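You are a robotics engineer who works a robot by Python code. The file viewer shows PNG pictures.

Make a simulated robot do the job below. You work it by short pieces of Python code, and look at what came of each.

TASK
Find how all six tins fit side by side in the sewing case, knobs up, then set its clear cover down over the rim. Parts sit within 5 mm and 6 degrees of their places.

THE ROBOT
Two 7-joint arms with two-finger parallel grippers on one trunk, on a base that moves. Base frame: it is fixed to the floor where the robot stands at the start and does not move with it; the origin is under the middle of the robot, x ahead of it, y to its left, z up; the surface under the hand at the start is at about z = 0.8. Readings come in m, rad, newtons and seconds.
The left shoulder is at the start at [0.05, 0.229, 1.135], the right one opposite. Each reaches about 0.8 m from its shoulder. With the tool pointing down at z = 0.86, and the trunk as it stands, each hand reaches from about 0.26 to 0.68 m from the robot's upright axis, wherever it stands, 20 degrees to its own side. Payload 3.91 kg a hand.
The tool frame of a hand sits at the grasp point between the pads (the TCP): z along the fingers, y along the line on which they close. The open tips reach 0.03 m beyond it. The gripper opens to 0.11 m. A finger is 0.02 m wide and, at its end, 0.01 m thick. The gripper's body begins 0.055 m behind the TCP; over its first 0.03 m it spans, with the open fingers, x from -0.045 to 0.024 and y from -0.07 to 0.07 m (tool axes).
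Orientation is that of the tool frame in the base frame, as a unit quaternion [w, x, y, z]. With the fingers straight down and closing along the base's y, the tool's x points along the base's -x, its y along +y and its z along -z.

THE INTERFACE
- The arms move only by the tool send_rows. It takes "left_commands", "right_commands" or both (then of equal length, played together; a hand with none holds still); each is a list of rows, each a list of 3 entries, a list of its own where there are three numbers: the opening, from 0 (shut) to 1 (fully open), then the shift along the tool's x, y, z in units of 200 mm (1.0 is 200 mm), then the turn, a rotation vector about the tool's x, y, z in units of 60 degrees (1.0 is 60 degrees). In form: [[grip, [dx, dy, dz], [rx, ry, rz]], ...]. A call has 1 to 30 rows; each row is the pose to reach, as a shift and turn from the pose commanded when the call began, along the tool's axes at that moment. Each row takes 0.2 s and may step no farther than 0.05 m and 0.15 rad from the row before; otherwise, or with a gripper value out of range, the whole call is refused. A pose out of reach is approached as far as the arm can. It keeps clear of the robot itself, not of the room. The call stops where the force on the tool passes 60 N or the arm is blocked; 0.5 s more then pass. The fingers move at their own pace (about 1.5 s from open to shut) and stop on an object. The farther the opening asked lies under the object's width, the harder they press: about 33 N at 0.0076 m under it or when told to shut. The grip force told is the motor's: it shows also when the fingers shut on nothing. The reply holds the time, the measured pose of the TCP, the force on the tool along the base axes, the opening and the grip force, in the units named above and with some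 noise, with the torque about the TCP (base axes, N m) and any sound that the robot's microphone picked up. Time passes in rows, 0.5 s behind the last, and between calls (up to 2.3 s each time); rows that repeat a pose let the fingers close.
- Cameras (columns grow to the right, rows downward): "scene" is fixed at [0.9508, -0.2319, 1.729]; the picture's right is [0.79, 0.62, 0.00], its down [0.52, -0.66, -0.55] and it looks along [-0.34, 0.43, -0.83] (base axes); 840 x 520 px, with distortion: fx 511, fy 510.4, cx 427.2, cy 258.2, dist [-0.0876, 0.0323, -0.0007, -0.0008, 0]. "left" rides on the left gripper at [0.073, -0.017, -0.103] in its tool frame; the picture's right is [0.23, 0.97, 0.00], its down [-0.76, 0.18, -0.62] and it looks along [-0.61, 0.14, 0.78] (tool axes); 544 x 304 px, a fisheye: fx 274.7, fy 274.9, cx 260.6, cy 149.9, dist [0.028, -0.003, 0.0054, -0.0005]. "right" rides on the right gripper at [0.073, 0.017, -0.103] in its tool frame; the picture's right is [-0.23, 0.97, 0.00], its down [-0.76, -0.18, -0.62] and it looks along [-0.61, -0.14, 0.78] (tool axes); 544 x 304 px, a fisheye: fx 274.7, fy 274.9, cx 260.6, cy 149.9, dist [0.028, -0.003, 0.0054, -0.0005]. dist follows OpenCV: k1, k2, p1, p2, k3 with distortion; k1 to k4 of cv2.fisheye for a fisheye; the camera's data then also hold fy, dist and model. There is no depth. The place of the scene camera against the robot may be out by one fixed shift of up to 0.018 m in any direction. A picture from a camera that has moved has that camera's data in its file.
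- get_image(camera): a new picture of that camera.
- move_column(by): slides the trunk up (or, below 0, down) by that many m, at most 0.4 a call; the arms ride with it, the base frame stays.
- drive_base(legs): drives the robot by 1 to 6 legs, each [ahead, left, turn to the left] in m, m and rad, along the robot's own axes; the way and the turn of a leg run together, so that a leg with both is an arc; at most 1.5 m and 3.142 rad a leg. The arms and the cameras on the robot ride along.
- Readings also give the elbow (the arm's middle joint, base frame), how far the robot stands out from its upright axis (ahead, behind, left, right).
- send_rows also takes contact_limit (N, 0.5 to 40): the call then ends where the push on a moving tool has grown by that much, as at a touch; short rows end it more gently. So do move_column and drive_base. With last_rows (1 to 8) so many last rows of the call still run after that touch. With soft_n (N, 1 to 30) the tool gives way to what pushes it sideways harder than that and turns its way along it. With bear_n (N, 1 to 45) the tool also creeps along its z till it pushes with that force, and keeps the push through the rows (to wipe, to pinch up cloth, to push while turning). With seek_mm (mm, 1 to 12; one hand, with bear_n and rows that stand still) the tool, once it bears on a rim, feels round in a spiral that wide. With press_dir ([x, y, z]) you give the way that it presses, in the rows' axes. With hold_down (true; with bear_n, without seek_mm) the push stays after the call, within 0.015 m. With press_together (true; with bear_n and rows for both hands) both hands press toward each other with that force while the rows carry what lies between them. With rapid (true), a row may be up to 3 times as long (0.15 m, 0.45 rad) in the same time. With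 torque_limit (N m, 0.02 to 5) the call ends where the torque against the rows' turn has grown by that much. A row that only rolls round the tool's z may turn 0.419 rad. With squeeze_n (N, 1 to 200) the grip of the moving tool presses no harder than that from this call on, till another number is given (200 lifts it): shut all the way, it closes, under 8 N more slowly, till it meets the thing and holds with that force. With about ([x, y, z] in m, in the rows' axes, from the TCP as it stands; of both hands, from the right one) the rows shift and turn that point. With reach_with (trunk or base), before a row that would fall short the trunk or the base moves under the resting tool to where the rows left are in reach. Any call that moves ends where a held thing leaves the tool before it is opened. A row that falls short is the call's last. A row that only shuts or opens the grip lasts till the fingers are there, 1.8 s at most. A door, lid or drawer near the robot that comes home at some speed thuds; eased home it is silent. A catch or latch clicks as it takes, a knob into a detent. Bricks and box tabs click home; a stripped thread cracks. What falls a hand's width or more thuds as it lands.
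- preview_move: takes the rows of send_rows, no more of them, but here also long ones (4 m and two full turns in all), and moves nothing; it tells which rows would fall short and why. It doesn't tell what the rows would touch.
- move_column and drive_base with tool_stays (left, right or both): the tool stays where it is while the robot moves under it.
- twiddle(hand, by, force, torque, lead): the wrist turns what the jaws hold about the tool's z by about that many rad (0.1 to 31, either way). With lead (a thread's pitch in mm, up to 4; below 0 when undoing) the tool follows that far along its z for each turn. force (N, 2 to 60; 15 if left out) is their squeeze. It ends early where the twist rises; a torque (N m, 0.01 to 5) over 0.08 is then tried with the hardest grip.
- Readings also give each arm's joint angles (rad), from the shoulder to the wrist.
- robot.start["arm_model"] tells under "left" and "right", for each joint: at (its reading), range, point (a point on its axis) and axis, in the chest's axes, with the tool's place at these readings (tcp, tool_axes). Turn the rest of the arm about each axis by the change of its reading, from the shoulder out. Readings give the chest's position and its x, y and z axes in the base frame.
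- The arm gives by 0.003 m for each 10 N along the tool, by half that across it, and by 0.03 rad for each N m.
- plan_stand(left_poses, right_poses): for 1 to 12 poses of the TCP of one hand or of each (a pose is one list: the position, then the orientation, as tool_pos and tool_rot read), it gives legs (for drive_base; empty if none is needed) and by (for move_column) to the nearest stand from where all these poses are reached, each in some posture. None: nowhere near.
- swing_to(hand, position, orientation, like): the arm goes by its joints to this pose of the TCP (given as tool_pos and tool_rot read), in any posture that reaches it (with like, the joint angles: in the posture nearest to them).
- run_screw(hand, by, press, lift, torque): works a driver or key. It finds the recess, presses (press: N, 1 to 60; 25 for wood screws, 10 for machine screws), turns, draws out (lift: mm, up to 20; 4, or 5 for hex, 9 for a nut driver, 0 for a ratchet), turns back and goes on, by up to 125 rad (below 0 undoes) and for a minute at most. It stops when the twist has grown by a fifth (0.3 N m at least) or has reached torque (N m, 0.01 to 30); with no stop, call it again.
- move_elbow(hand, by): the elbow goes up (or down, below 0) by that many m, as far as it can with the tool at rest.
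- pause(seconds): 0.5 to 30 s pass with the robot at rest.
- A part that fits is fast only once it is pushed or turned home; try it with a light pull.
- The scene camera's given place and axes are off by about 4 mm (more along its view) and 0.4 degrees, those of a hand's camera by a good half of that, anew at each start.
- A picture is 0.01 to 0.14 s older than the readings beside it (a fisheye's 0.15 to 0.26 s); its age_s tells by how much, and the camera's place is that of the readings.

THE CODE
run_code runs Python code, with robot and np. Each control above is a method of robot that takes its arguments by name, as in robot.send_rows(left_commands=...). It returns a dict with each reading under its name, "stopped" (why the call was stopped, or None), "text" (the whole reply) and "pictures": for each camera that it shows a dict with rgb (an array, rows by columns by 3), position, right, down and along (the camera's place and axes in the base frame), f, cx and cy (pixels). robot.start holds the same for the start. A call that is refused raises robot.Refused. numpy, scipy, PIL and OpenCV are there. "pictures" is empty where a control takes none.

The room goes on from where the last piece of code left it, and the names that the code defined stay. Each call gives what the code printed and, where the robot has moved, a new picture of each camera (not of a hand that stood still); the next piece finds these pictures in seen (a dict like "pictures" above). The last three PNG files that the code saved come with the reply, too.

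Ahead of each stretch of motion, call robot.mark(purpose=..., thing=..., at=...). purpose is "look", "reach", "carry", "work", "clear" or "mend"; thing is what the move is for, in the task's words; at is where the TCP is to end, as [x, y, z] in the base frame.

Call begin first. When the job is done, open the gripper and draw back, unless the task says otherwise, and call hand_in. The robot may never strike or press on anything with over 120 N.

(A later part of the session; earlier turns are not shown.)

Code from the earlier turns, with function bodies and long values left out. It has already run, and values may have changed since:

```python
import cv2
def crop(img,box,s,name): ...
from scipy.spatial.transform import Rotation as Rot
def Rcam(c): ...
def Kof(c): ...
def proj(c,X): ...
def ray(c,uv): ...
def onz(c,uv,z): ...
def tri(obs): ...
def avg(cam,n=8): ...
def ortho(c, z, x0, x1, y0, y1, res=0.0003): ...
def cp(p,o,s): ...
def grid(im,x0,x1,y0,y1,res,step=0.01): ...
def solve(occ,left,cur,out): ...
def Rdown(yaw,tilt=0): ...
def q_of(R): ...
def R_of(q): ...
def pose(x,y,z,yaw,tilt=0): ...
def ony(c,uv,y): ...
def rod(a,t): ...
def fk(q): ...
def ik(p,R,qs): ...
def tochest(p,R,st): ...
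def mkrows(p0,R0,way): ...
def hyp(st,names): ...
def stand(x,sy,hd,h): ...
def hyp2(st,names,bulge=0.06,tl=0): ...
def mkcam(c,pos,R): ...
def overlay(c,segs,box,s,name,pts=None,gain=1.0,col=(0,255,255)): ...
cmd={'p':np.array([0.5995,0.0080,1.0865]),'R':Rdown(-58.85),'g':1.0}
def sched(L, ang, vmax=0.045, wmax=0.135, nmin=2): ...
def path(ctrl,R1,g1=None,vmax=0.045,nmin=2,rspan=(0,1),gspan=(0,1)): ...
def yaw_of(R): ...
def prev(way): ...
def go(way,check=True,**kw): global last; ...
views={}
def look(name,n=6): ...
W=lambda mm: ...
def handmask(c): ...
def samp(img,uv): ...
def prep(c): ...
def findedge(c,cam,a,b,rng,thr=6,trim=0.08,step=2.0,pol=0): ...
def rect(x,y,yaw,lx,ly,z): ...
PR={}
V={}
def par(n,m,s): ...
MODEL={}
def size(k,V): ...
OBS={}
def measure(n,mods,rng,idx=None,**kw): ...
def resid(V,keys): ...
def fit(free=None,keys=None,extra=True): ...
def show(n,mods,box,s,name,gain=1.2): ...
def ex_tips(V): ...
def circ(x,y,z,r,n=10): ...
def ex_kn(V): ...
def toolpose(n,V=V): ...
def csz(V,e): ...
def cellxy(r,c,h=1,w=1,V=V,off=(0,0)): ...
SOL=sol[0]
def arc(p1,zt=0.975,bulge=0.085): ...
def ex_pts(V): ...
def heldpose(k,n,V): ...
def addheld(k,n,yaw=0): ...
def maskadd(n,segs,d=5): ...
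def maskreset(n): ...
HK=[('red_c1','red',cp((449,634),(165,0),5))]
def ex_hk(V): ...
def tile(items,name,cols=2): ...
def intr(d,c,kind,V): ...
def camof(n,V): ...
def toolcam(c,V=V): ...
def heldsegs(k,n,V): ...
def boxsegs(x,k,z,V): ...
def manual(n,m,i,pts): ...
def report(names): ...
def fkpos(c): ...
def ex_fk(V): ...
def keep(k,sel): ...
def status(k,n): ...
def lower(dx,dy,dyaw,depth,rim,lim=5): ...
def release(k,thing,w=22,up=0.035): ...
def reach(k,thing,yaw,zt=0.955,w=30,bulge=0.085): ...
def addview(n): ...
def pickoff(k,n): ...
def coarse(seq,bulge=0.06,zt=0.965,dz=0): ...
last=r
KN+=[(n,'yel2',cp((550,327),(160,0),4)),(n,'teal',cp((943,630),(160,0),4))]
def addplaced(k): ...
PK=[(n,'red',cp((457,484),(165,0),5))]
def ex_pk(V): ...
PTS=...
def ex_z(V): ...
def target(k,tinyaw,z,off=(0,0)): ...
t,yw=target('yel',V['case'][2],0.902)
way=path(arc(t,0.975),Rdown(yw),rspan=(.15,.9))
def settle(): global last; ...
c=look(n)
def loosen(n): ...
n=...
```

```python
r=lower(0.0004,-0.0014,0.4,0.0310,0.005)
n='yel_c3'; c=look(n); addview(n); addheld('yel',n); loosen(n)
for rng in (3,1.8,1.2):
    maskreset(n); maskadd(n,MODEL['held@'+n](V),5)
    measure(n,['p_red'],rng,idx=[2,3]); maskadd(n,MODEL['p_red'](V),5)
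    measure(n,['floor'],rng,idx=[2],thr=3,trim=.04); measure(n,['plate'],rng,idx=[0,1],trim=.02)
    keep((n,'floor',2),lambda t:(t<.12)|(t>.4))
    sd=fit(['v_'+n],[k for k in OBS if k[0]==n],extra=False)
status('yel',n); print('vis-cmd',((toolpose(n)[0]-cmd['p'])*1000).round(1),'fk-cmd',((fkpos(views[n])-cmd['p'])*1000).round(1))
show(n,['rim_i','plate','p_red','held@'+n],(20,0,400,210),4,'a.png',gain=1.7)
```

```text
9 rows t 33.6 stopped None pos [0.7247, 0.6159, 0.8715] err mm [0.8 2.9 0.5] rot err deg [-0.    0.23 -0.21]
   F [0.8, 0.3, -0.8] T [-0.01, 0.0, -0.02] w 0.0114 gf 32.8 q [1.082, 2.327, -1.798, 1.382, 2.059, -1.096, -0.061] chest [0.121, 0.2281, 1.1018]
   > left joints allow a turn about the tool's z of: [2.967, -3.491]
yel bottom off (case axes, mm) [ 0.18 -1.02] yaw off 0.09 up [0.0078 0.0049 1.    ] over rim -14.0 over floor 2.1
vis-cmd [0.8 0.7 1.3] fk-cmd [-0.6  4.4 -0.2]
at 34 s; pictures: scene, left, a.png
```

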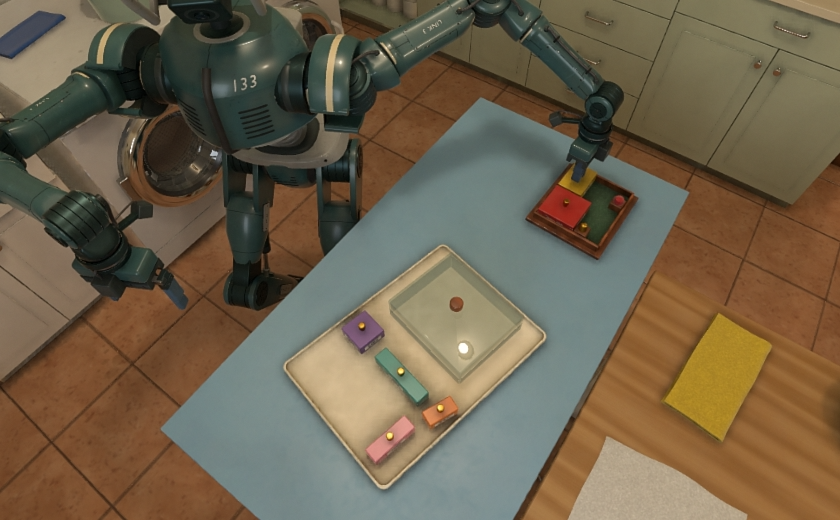

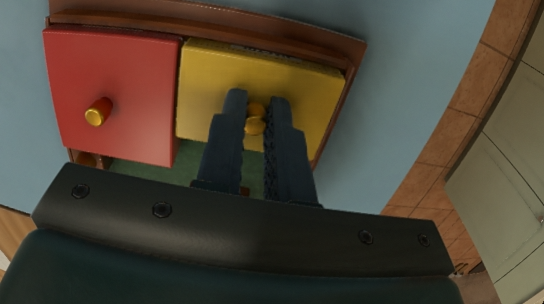

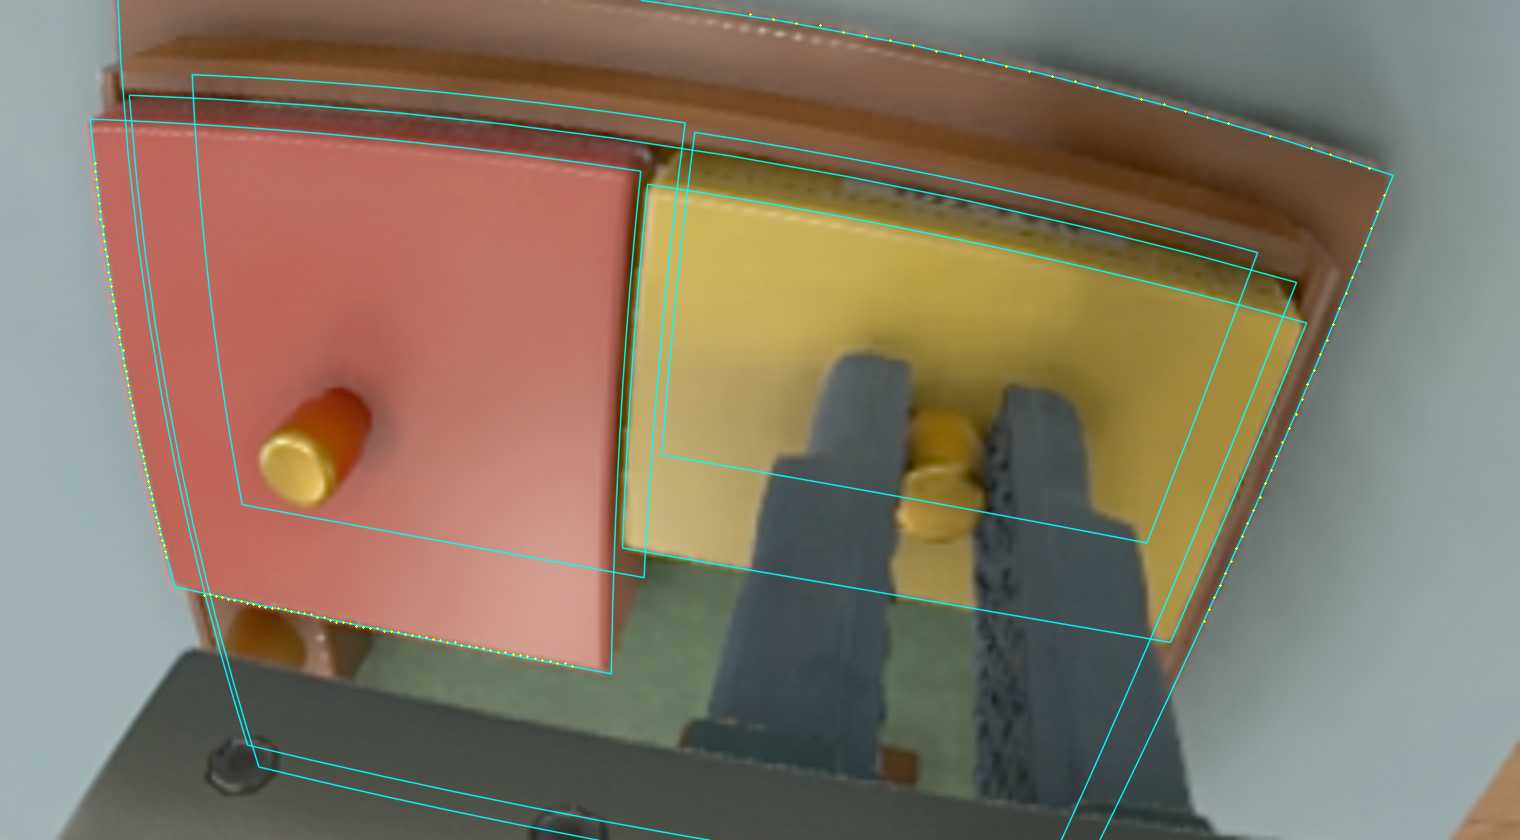

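```python
p0=cmd['p'].copy()
r=go([(0,p0+[-0.0010,0.0008,-0.0003],cmd['R']),(0,p0+[-0.0010,0.0008,-0.0015],cmd['R'])],contact_limit=8)
n='yel_c4'; c=look(n); addview(n); addheld('yel',n); loosen(n)
for rng in (3,1.8,1.2):
    maskreset(n); maskadd(n,MODEL['held@'+n](V),5)
    measure(n,['p_red'],rng,idx=[2,3]); maskadd(n,MODEL['p_red'](V),5)
    measure(n,['floor'],rng,idx=[2],thr=3,trim=.04); measure(n,['plate'],rng,idx=[0,1],trim=.02)
    keep((n,'floor',2),lambda t:(t<.12)|(t>.4))
    sd=fit(['v_'+n],[k for k in OBS if k[0]==n],extra=False)
d,dy,hz=status('yel',n)
if hz<0.0015 and d[0]<0.0002: release('yel','yellow tin')
```

```text
2 rows t 34.1 stopped None pos [0.7247, 0.6146, 0.8711] err mm [1.8 0.8 1.6] rot err deg [-0.    0.   -0.21]
   F [2.3, 0.3, 1.6] T [-0.07, -0.08, -0.03] w 0.0114 gf 32.8 q [1.084, 2.33, -1.799, 1.388, 2.056, -1.089, -0.058] chest [0.121, 0.228, 1.1018]
   > left joints allow a turn about the tool's z of: [2.967, -3.491]
yel bottom off (case axes, mm) [-0.52 -0.51] yaw off 0.02 up [0.0045 0.0059 1.    ] over rim -15.2 over floor 0.8
4 rows t 35.6 stopped None pos [0.7233, 0.6154, 0.9068] err mm [0.4 1.6 2.3] rot err deg [-0.    0.11 -0.21]
   F [-0.9, 0.3, -0.2] T [-0.01, 0.03, -0.01] w 0.0219 gf 0.1 q [1.038, 2.374, -1.709, 1.403, 2.07, -1.161, -0.061] chest [0.1209, 0.228, 1.1018]
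   > left joints allow a turn about the tool's z of: [2.967, -3.491]
at 36 s; pictures: scene, left
```

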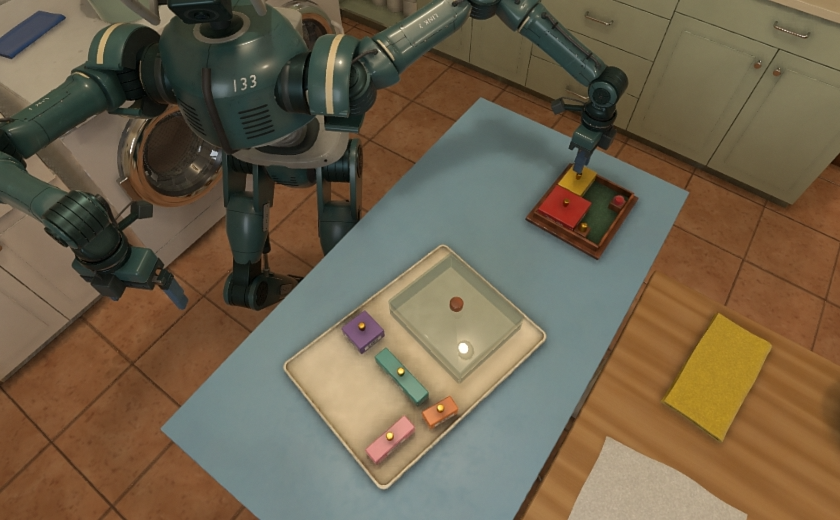

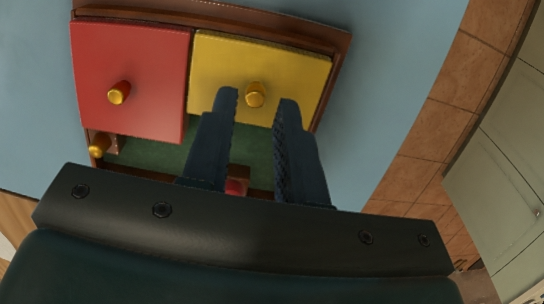

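```python
def Rt(yaw,tilt=0,az=0):
    ax=Rot.from_euler('z',az,degrees=True).apply([0,-1,0]); return Rot.from_rotvec(ax*np.radians(tilt))*Rdown(yaw)
def short(t): return 'ok' if t.startswith('every') else t[28:130]
def trial(k,yaw,zt,bulge,tilt=0,az=-45,extra=0.0):
    t=np.r_[V[k][:2],0.895]; R=Rt(yaw,tilt,az)
    way=path(arc(t,zt,bulge),R,W(30),rspan=(.05,.95))
    way+=[(W(30),t+[0,0,-dz],R) for dz in (.016,.032+extra)]
    return len(way),short(prev(way))
for zt in (0.94,0.98):
    for b in (0.0,0.05,0.1,0.16):
        print(zt,b,trial('pink',-9,zt,b))
for tl in (8,14,20): print(tl,trial('pink',-45,0.955,0.05,tl))
```

```text
0.94 0.0 (22, 'ok')
0.94 0.05 (22, 'ok')
0.94 0.1 (22, 'ok')
0.94 0.16 (23, 'ok')
0.98 0.0 (23, 'row 19, 20, 21, 22, 23 (row 19: joint 1, 2 at its end (1 is at the shoulder); short by 0.011 m and 0.0')
0.98 0.05 (23, 'row 19, 20, 21, 22, 23 (row 19: joint 1, 2 at its end (1 is at the shoulder); short by 0.014 m and 0.0')
0.98 0.1 (23, 'row 19, 20, 21, 22, 23 (row 19: joint 1, 2 at its end (1 is at the shoulder); short by 0.017 m and 0.0')
0.98 0.16 (24, 'row 20, 21, 22, 23, 24 (row 20: joint 1, 2 at its end (1 is at the shoulder); short by 0.02 m and 0.0 ')
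8 (22, 'ok')
14 (22, 'ok')
20 (22, 'ok')
at 36 s; pictures: scene
```

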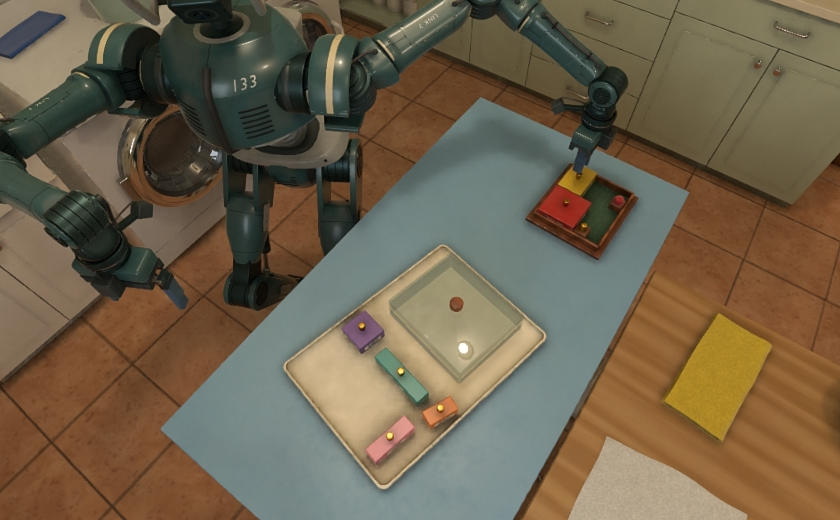

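```python
for zt in (0.93,0.94,0.95,0.96): print(zt,trial('pink',-45,zt,0.05,extra=0.008))
for tl in (8,14,20): print(tl,trial('pink',-45,0.98,0.05,tl))
t=np.r_[V['pink'][:2],0.895]; R=Rdown(-45)
way=path(arc(t,0.935,0.05),R,W(30),rspan=(.05,.95)); e=np.r_[cellxy(*SOL['pink']),.87]
w2=way+[(0,t+[0,0,-.032],R),(0,t+[0,0,.035],R)]+[(0,np.r_[(t+(e-t)*s)[:2],.965],Rdown(-45+100*s)) for s in (.2,.4,.6,.8)]+[(0,e+[0,0,.06],Rdown(55)),(0,e,Rdown(55))]
print(len(w2),prev(w2))
```

```text
0.93 (21, 'ok')
0.94 (22, 'ok')
0.95 (22, 'ok')
0.96 (22, 'ok')
8 (23, 'row 22, 23 (row 22: joint 1, 2 at its end (1 is at the shoulder); short by 0.018 m and 0.0 rad; anothe')
14 (23, 'ok')
20 (23, 'ok')
28 every row is in reach
at 36 s; pictures: scene
```

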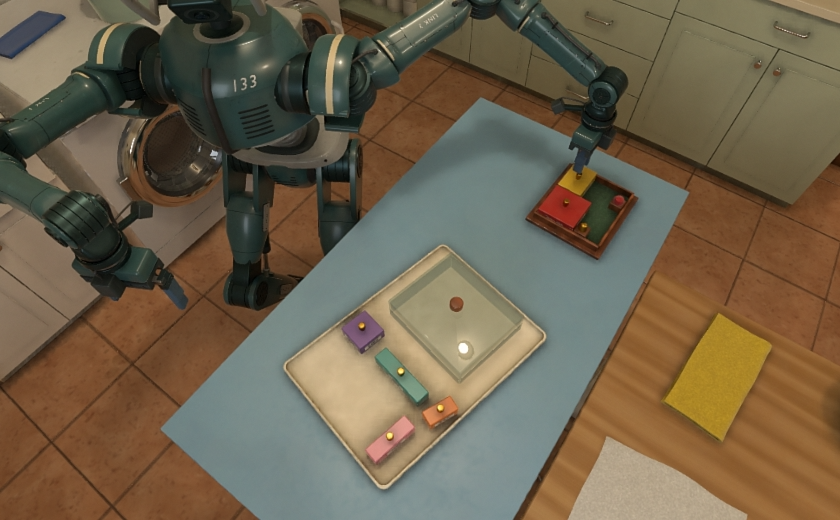

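```python
reach('pink','pink tin',-45,zt=0.945,bulge=0.06)
n='pink_h'; loosen(n)
show(n,['pink','teal','org'],(130,0,470,210),4,'a.png')
```

```text
20 rows t 40.0 stopped None pos [0.7621, -0.0959, 0.8947] err mm [-2.4  2.3 -0.3] rot err deg [-0.21  0.09  0.08]
   F [-0.3, -0.1, -0.3] T [0.01, -0.01, -0.02] w 0.0304 gf 0.0 q [1.285, 0.585, -0.883, 0.794, 1.03, -1.752, 0.318] chest [0.121, 0.228, 1.1019]
   > left joints allow a turn about the tool's z of: [3.316, -2.793]
at 40 s; pictures: scene, left, a.png
```

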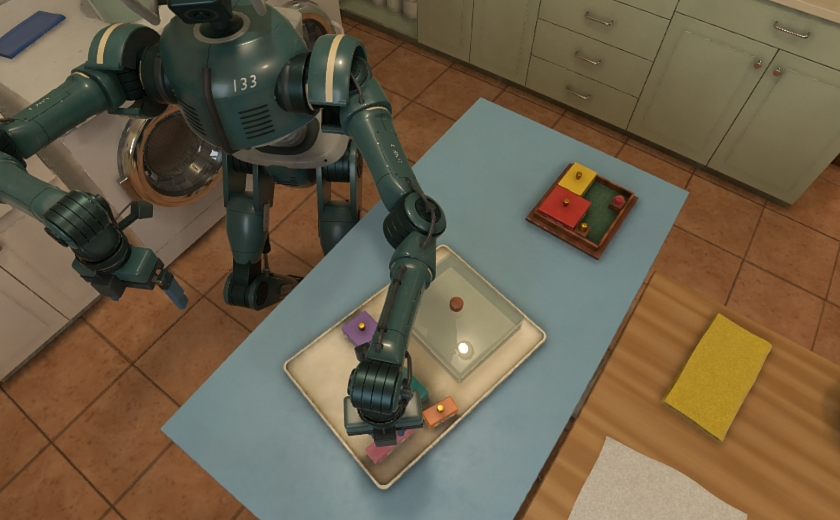

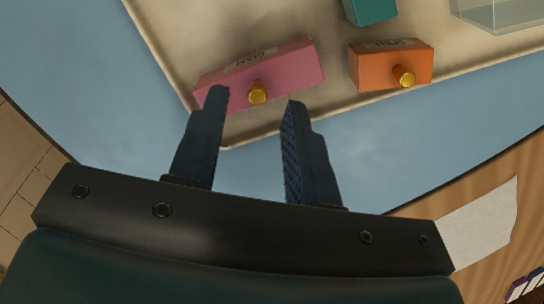

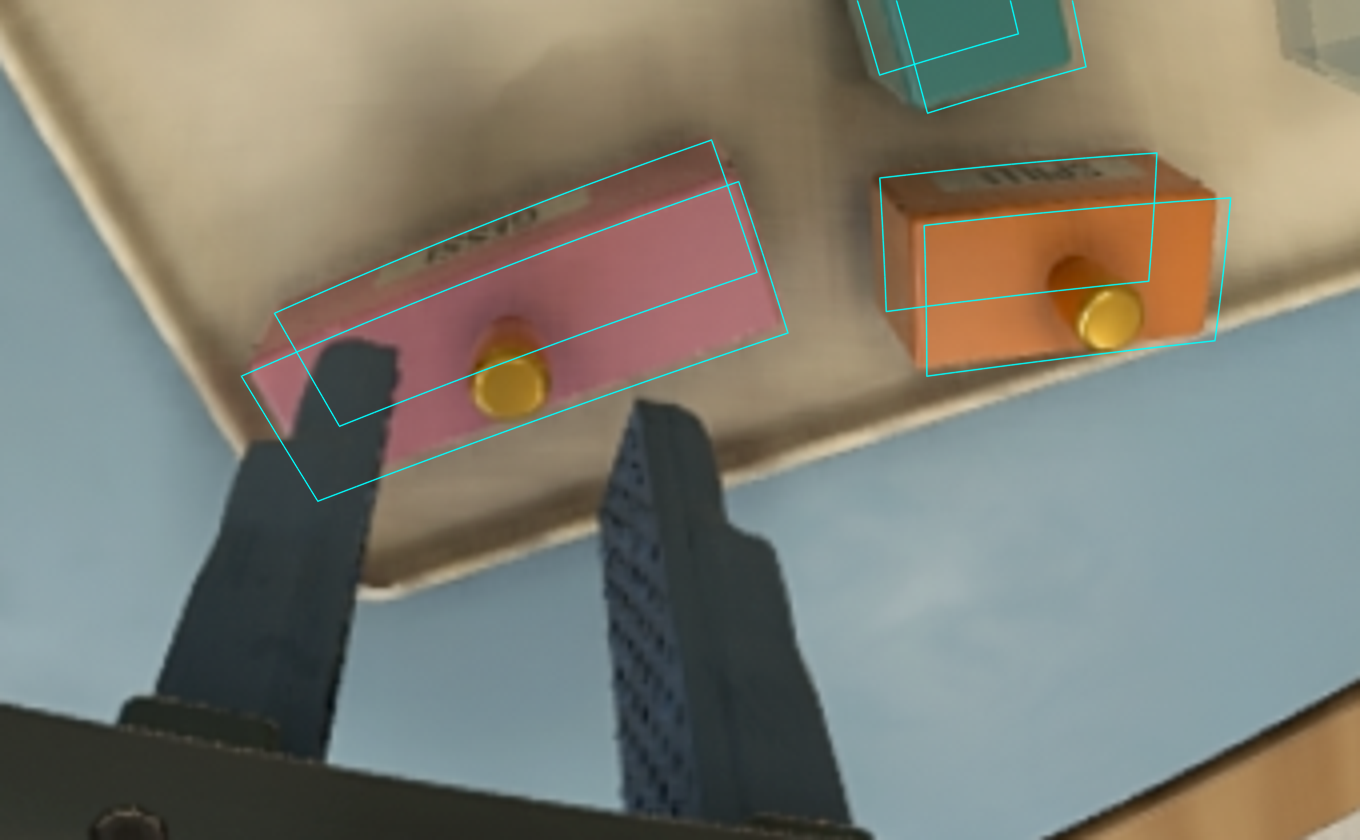

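```python
KN+=[(n,'pink',cp((511,386),(130,0),4)),(n,'org',cp((1111,319),(130,0),4))]
sd=fit(['v_'+n],[])
for rng in (1.8,1.2):
    measure(n,['pink'],rng,idx=[1,2,4]); measure(n,['teal'],rng,idx=[1,2]); measure(n,['org'],rng,idx=[1,2,4,7])
    sd=fit(['v_'+n,'org','pink'])
report(['org','pink','v_'+n]); d=pickoff('pink',n)
def grip(k,d,dz):
    tgt=cmd['p']+[d[0],d[1],dz]
    way=path([tgt],cmd['R'],W(22),nmin=3); way.append((0.0,way[-1][1],way[-1][2]))
    go(way); look(k+'_g'); addview(k+'_g')
assert np.hypot(*d[:2])<0.005
grip('pink',d,-0.0305)
n='pink_g'; addheld('pink',n,yaw=36); V['h_pink'][:]=[0,0,-.032,0,0,36]
for rng in (3,1.8,1.2):
    measure(n,['held@'+n],rng,idx=[1,2,3,4],trim=.06); sd=fit(['h_pink'],[k for k in OBS if k[0]==n],extra=False)
report(['h_pink']); show(n,['held@'+n],(165,20,365,180),6,'b.png',gain=1.3)
```

```text
org [  0.8016  -0.007  -20.1588] [0.0001 0.0001 0.3109]
pink [ 0.7645 -0.098  -9.1636] [0.0001 0.0001 0.153 ]
v_pink_h [-0.0003  0.0003  0.0034 -0.     -0.0007  0.0009] [0.0003 0.0003 0.0004 0.0014 0.0014 0.0011]
move by [  2.8  -1.4 -34.3] tool yaw -44.86 vis-cmd [-2.7  1.6  3.9] fk-cmd [-3.1  2.6 -1.3]
4 rows t 41.7 stopped None pos [0.7663, -0.0986, 0.8664] err mm [-0.9  1.   1.9] rot err deg [-0.36  0.03  0.08]
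   F [0.5, -0.4, 1.4] T [-0.07, 0.02, 0.04] w 0.0112 gf 32.9 q [1.253, 0.564, -0.885, 0.74, 1.014, -1.689, 0.291] chest [0.1209, 0.2281, 1.1019]
   > left joints allow a turn about the tool's z of: [3.316, -2.793]
h_pink [-0.0011  0.0003 -0.0341  0.0105 -0.1918 36.7507] [0.0002 0.0001 0.0003 0.3574 0.3655 0.3019]
at 42 s; pictures: scene, left, b.png
```

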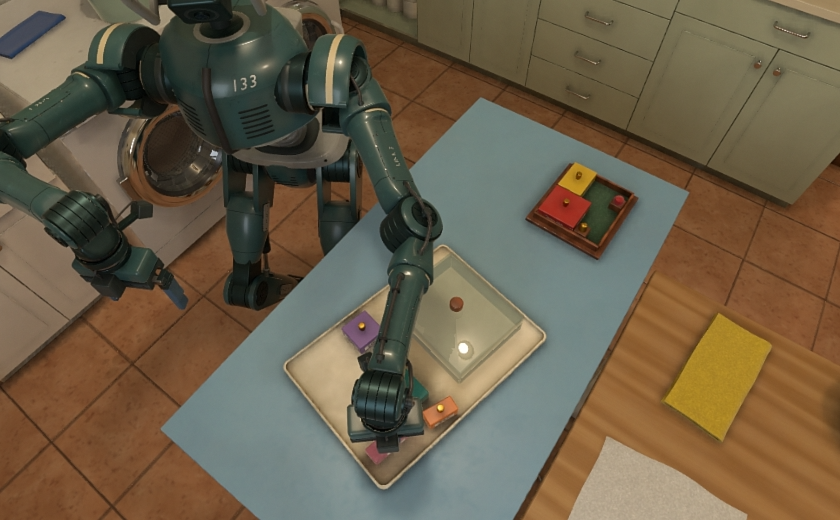

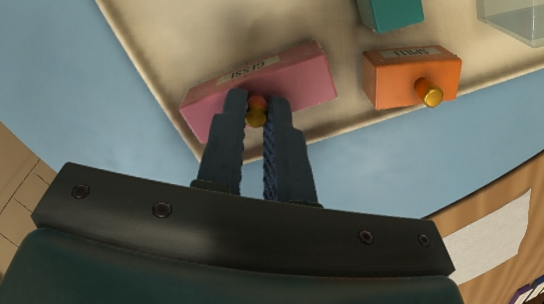

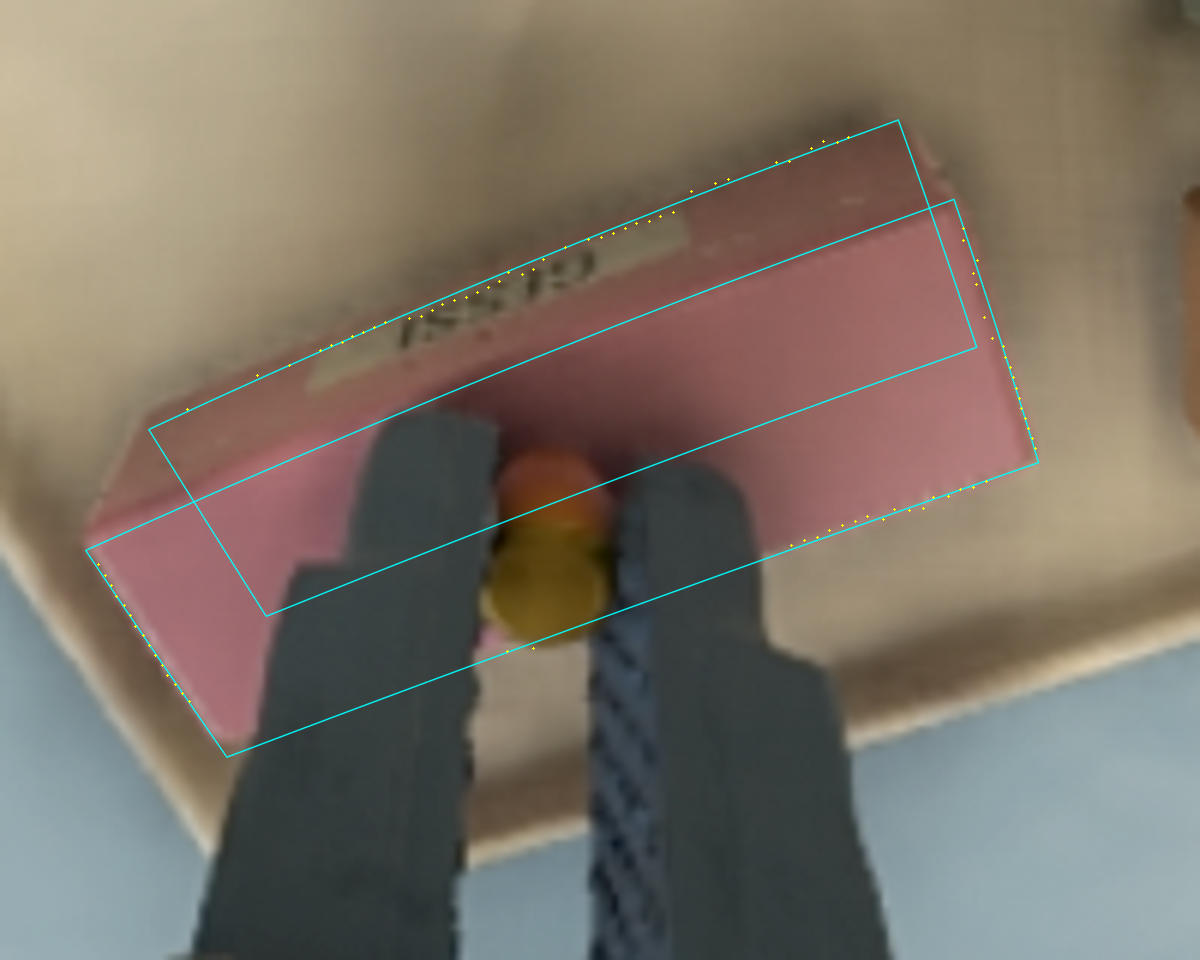

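```python
for k in [k for k in OBS if k[0]=='pink_g']: OBS.pop(k)
V['h_pink'][:]=[-0.0017,0,-.034,0,0,36]
t,yw=target('pink',V['case'][2]+90,0.9055); t=t-[0.0005,0.001,0]; print(t,yw)
way=path(arc(t,0.975,0.0),Rdown(yw),rspan=(.12,.9))
chk=prev(way+[(0,t+[0,0,-dz],Rdown(yw)) for dz in (.018,.038)]); print(len(way),chk)
if chk.startswith('every'):
    robot.mark(purpose='carry',thing='pink tin',at=[float(t[0]),float(t[1]),0.872])
    r=go(way); n='pink_c1'; c=look(n); addview(n); loosen(n); addheld('pink',n)
    addplaced('yel'); V['p_yel'][:2]=cellxy(*SOL['yel'],off=(-.0005,-.0005))
    show(n,['rim_i','rim_o','floor','plate','p_yel','held@'+n],(60,0,420,210),4,'a.png',gain=1.7)
    overlay(c,[],(60,0,420,210),4,'b.png',gain=1.7)
```

```text
[0.79985496 0.6468265  0.9055    ] 55.53679139667487
22 every row is in reach
22 rows t 46.5 stopped None pos [0.7985, 0.645, 0.9061] err mm [-1.4 -1.8  0.6] rot err deg [ 0.15  0.21 -0.25]
   F [0.0, 0.2, -1.0] T [-0.02, -0.01, -0.02] w 0.0112 gf 33.1 q [1.314, 2.093, -1.665, 0.866, 1.874, -1.419, 0.738] chest [0.1222, 0.2265, 1.1039]
   > left joints allow a turn about the tool's z of: [3.665, -2.269]
at 47 s; pictures: scene, left, a.png, b.png
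```

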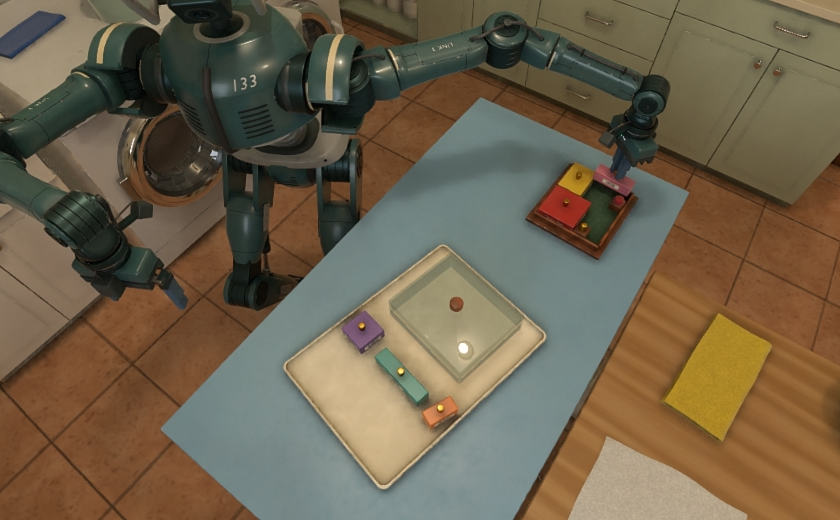

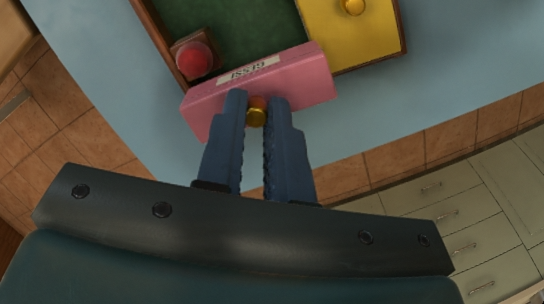

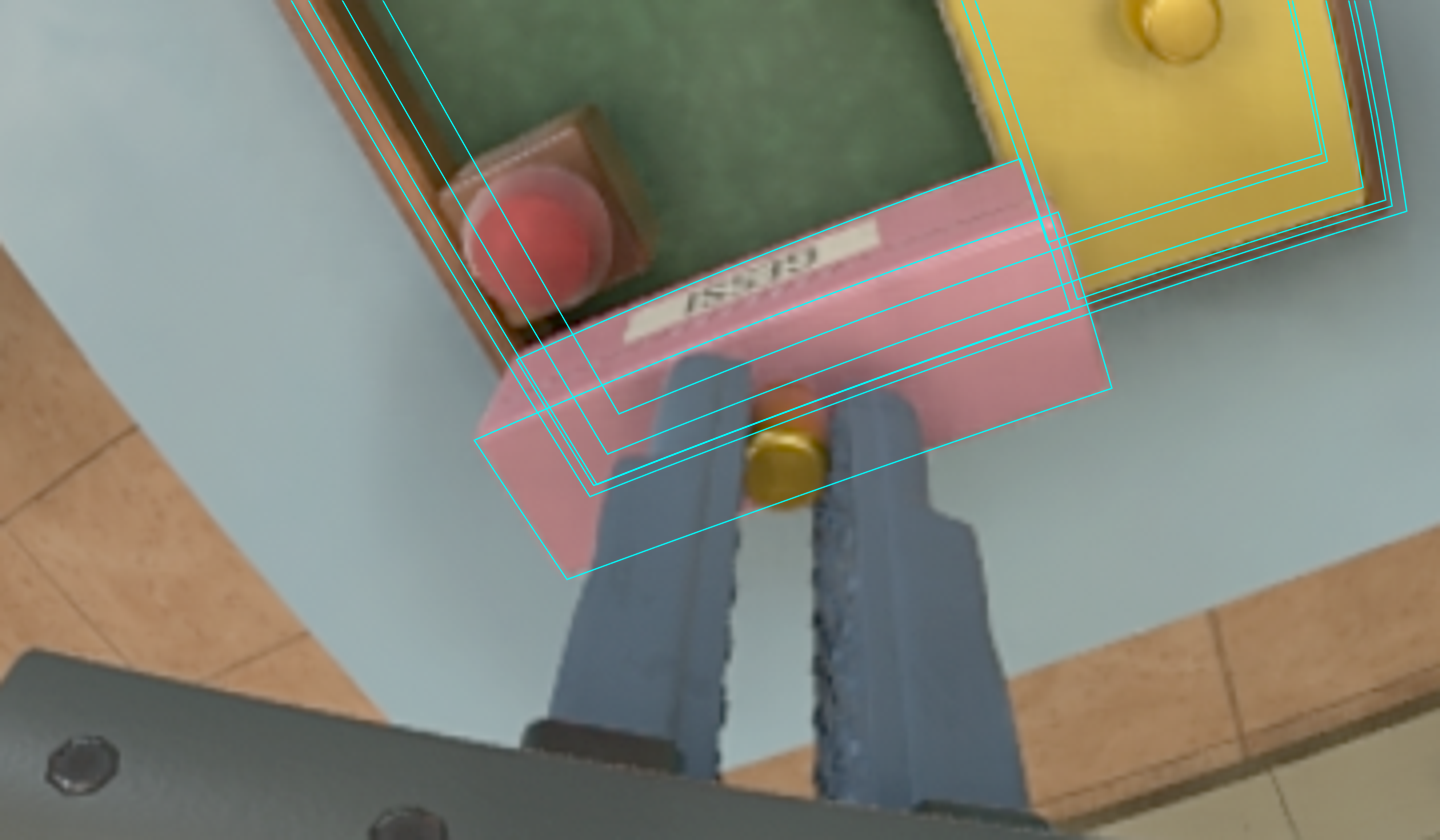

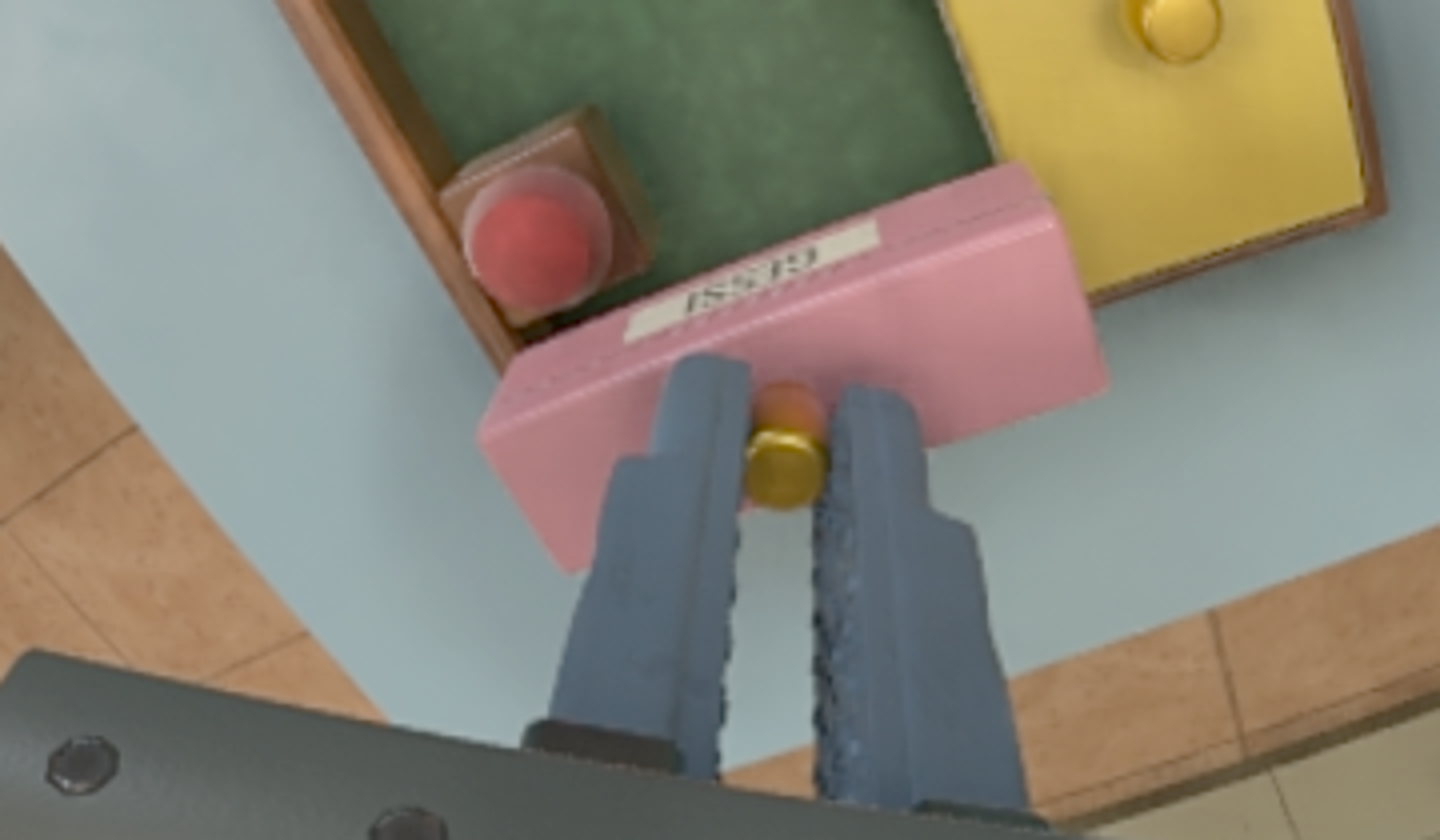

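```python
n='yel_r'; addview(n); loosen(n); V['v_'+n][:3]=[0,-.001,-.003]
PK.append((n,'red',np.array([114.7,96.5]))); PK.append((n,'yel',np.array([254.5,99.])))
sd=fit(['v_'+n],[]); PK.pop(); PK.pop()
for rng in (2.5,1.8,1.2):
    maskreset(n); measure(n,['p_red'],rng,idx=[2,3]); measure(n,['p_yel'],rng,idx=[1,2,3]); maskadd(n,MODEL['p_red'](V),5); maskadd(n,MODEL['p_yel'](V),5)
    measure(n,['floor'],rng,idx=[2],thr=3,trim=.04); measure(n,['plate'],rng,idx=[0,1],trim=.02)
    keep((n,'floor',2),lambda t:(t<.12)|(t>.4))
    sd=fit(['v_'+n,'p_yel'],[k for k in OBS if k[0]==n],extra=False)
def poff(k):
    d=Rot.from_euler('z',-V['case'][2],degrees=True).apply(np.r_[V['p_'+k][:2]-cellxy(*SOL[k]),0]); print(k,'placed off',(d[:2]*1000).round(2),round((V['p_'+k][2]-V['case'][2]+45)%90-45,2))
poff('yel'); poff('red')
show(n,['rim_i','floor','plate','p_yel','p_red'],(40,0,400,210),4,'b.png',gain=1.7)
n='pink_c1'; o=(60,0)
par('blk',[.028,.829],[.001,.003])
def blk(r,c,V): return rect(*cellxy(r,c,V=V),V['case'][2],V['blk'][0],V['blk'][0],V['blk'][1])+rect(*cellxy(r,c,V=V),V['case'][2],V['blk'][0],V['blk'][0],V['zfl'][0])
MODEL['b1']=lambda V: blk(0,1,V); MODEL['b2']=lambda V: blk(1,5,V)
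PTS+=[(n,'p_yel',1,cp((1363,205),o,4)),(n,'rim_o',1,cp((1388,213),o,4))]+[(n,'b1',i,cp(p,o,4)) for i,p in enumerate([(578,122),(648,270),(512,330),(440,195),(593,102)])]
PTS+=[('red_c1','b1',5,cp((877,757),(165,0),5)),('red_c1','b1',1,cp((892,808),(165,0),5)),('red_c2','b1',4,cp((619,699),(165,0),4)),('red_c2','b1',5,cp((726,714),(165,0),4)),('red_c2','b1',1,cp((741,775),(165,0),4))]
PK.append((n,'yel',cp((1182,23),o,4))); HK.append((n,'pink',cp((786,470),o,4)))
sd=fit(['v_'+n,'blk'],[])
def fit_pink(n,held=True):
  for rng in (2.2,1.6,1.2):
    maskreset(n)
    if held: measure(n,['held@'+n],min(rng,1.8),idx=[1,2,3,4],trim=.06)
    maskadd(n,MODEL['held@'+n](V),5)
    measure(n,['p_yel'],rng,idx=[0,1]); maskadd(n,MODEL['b1'](V),3)
    measure(n,['floor'],rng,idx=[2],thr=3,trim=.04); measure(n,['rim_o'],rng,idx=[1,2],trim=.02)
    sd=fit(['v_'+n]+(['h_pink'] if held else []),[k for k in OBS if k[0]==n],extra=held)
  print({k[1:]:round(float(np.median(r)),2) for k,r in resid(V,[k for k in OBS if k[0]==n]).items()})
  report(['v_'+n,'h_pink','blk']); print('vis-cmd',((toolpose(n)[0]-cmd['p'])*1000).round(1),'fk-cmd',((fkpos(views[n])-cmd['p'])*1000).round(1),'tool z',toolpose(n)[1].apply([0,0,-1]).round(4))
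  show(n,['rim_i','rim_o','floor','b1','p_yel','held@'+n],(100,0,440,170),4,'a.png',gain=1.7)
  return status('pink',n)
fit_pink(n)
```

```text
yel placed off [ 0.   -0.56] -0.22
red placed off [-0.13 -0.51] -0.01
{('held@pink_c1', 1): -0.17, ('held@pink_c1', 2): 0.08, ('held@pink_c1', 3): -0.1, ('held@pink_c1', 4): 0.19, ('p_yel', 0): -0.22, ('p_yel', 1): -0.43, ('floor', 2): -0.02, ('rim_o', 2): -0.22, ('rim_o', 1): 0.17}
v_pink_c1 [-0.0031  0.      0.0003 -0.0005 -0.0001  0.001 ] [0.0003 0.0003 0.0004 0.0015 0.0014 0.0013]
h_pink [-0.0019 -0.0001 -0.034   0.1177  0.3553 35.3716] 
blk [0.0276 0.8297] [0.0002 0.0005]
vis-cmd [-3.2 -1.2  1.4] fk-cmd [-1.2 -0.7  1.1] tool z [ 2.7e-03 -6.0e-04  1.0e+00]
pink bottom off (case axes, mm) [-3.96 -2.45] yaw off -0.65 up [0.0046 0.0056 1.    ] over rim 17.6 over floor 33.7
at 47 s; pictures: b.png, a.png
```

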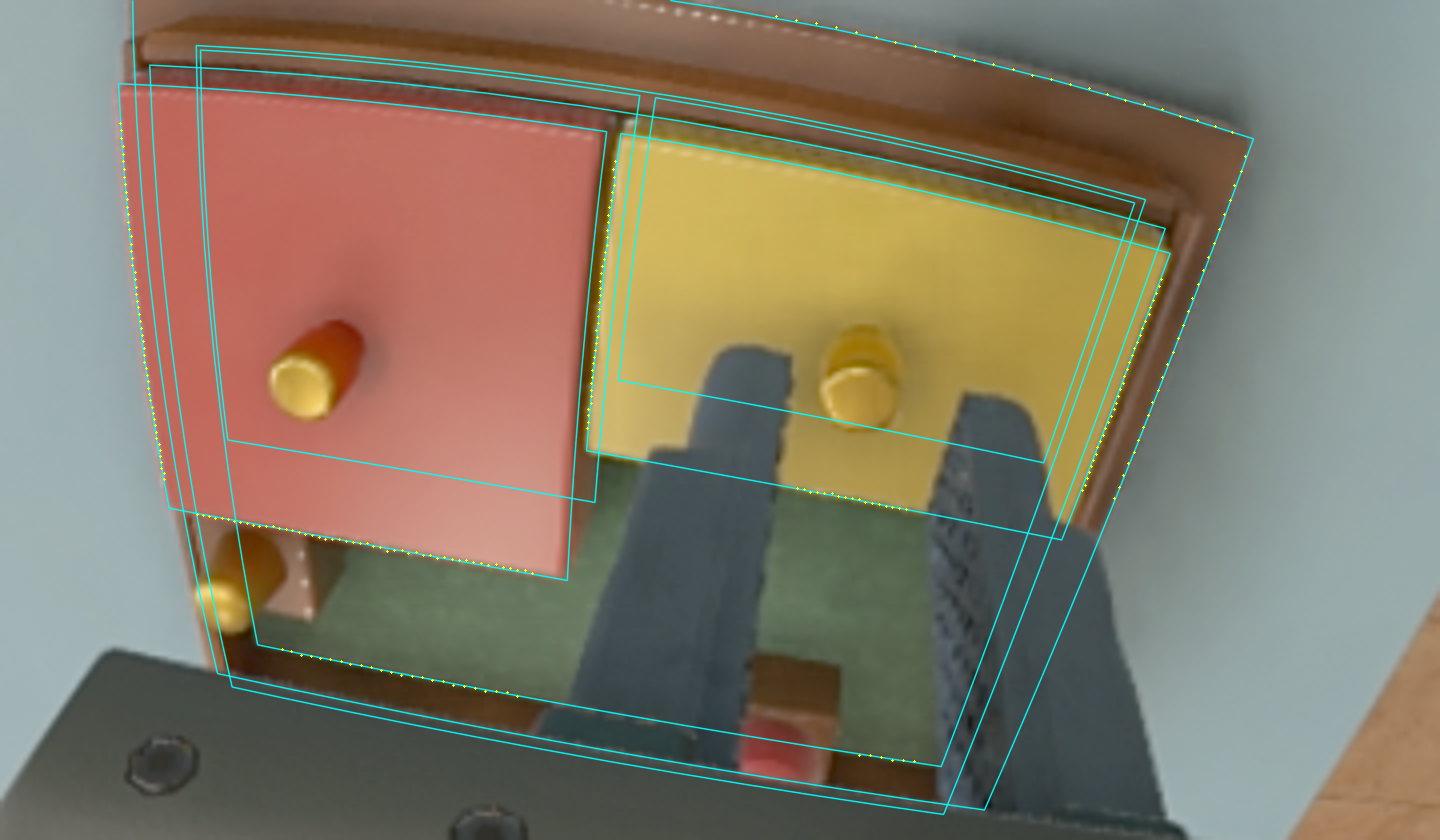

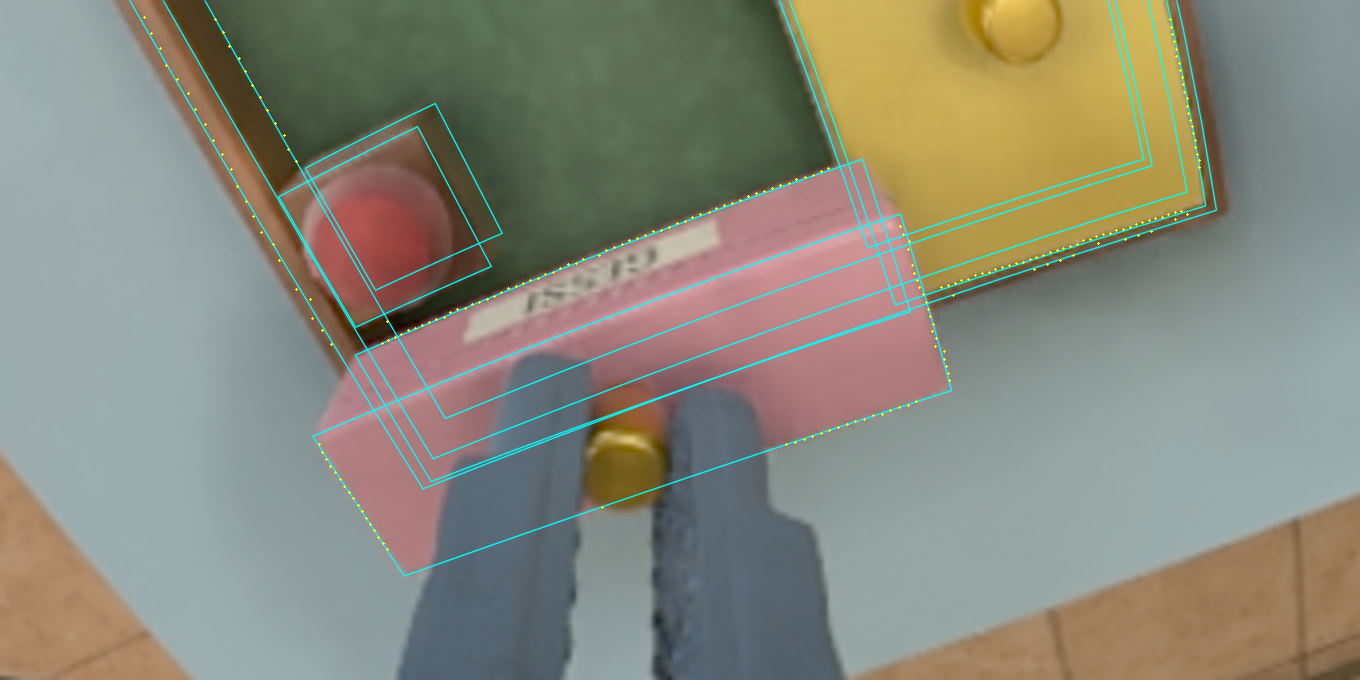

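```python
PTS[:]=[(a,'plate',i,u) if (a==n and m=='rim_o') else (a,m,i,u) for a,m,i,u in PTS]
for k in [k for k in OBS if k[0]==n and k[1]=='rim_o']: OBS.pop(k)
def fit_pink(n,held=True,r0=2.2):
  for rng in (r0,1.6,1.2):
    maskreset(n)
    if held: measure(n,['held@'+n],min(rng,1.8),idx=[1,2,3,4],trim=.06)
    maskadd(n,MODEL['held@'+n](V),5)
    measure(n,['p_yel'],rng,idx=[0,1,2]); maskadd(n,MODEL['b1'](V),3)
    measure(n,['floor'],min(2,rng),idx=[2],thr=3,trim=.04); measure(n,['plate'],min(2.5,rng),idx=[0,1,2],trim=.02); measure(n,['rim_i'],min(1.5,rng),idx=[2])
    sd=fit(['v_'+n]+(['h_pink'] if held else []),[k for k in OBS if k[0]==n],extra=held)
  print({k[1:]:round(float(np.median(r)),2) for k,r in resid(V,[k for k in OBS if k[0]==n]).items()})
  report(['v_'+n,'h_pink','blk']); print('vis-cmd',((toolpose(n)[0]-cmd['p'])*1000).round(1),'fk-cmd',((fkpos(views[n])-cmd['p'])*1000).round(1),'tool z',toolpose(n)[1].apply([0,0,-1]).round(4))
  show(n,['rim_i','plate','floor','b1','p_yel','held@'+n],(100,0,460,170),4,'a.png',gain=1.7)
  return status('pink',n)
fit_pink(n)
views['sc4']=avg('scene',6); show('sc4',['plate','rim_o','held@'+n],(560,150,650,225),12,'b.png',gain=1.5)
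```

```text
{('held@pink_c1', 1): -0.24, ('held@pink_c1', 2): 0.1, ('held@pink_c1', 3): -0.11, ('held@pink_c1', 4): 0.18, ('p_yel', 0): 0.2, ('p_yel', 1): -0.09, ('floor', 2): -0.1, ('p_yel', 2): -0.1, ('plate', 0): -0.4, ('plate', 1): -0.09, ('plate', 2): 0.11, ('rim_i', 2): -0.1}
v_pink_c1 [-0.0027 -0.0002  0.0007  0.0009  0.0022  0.0011] [0.0003 0.0003 0.0004 0.0015 0.0014 0.0013]
h_pink [-0.0019 -0.0001 -0.0339  0.1243  0.3532 35.3937] 
blk [0.0276 0.8297] [0.0002 0.0005]
vis-cmd [-3.  -1.3  1.8] fk-cmd [-1.2 -0.7  1.1] tool z [ 0.005  -0.0019  1.    ]
pink bottom off (case axes, mm) [-3.97 -2.47] yaw off -0.62 up [0.0071 0.0043 1.    ] over rim 18.0 over floor 34.1
at 47 s; pictures: a.png, b.png
```

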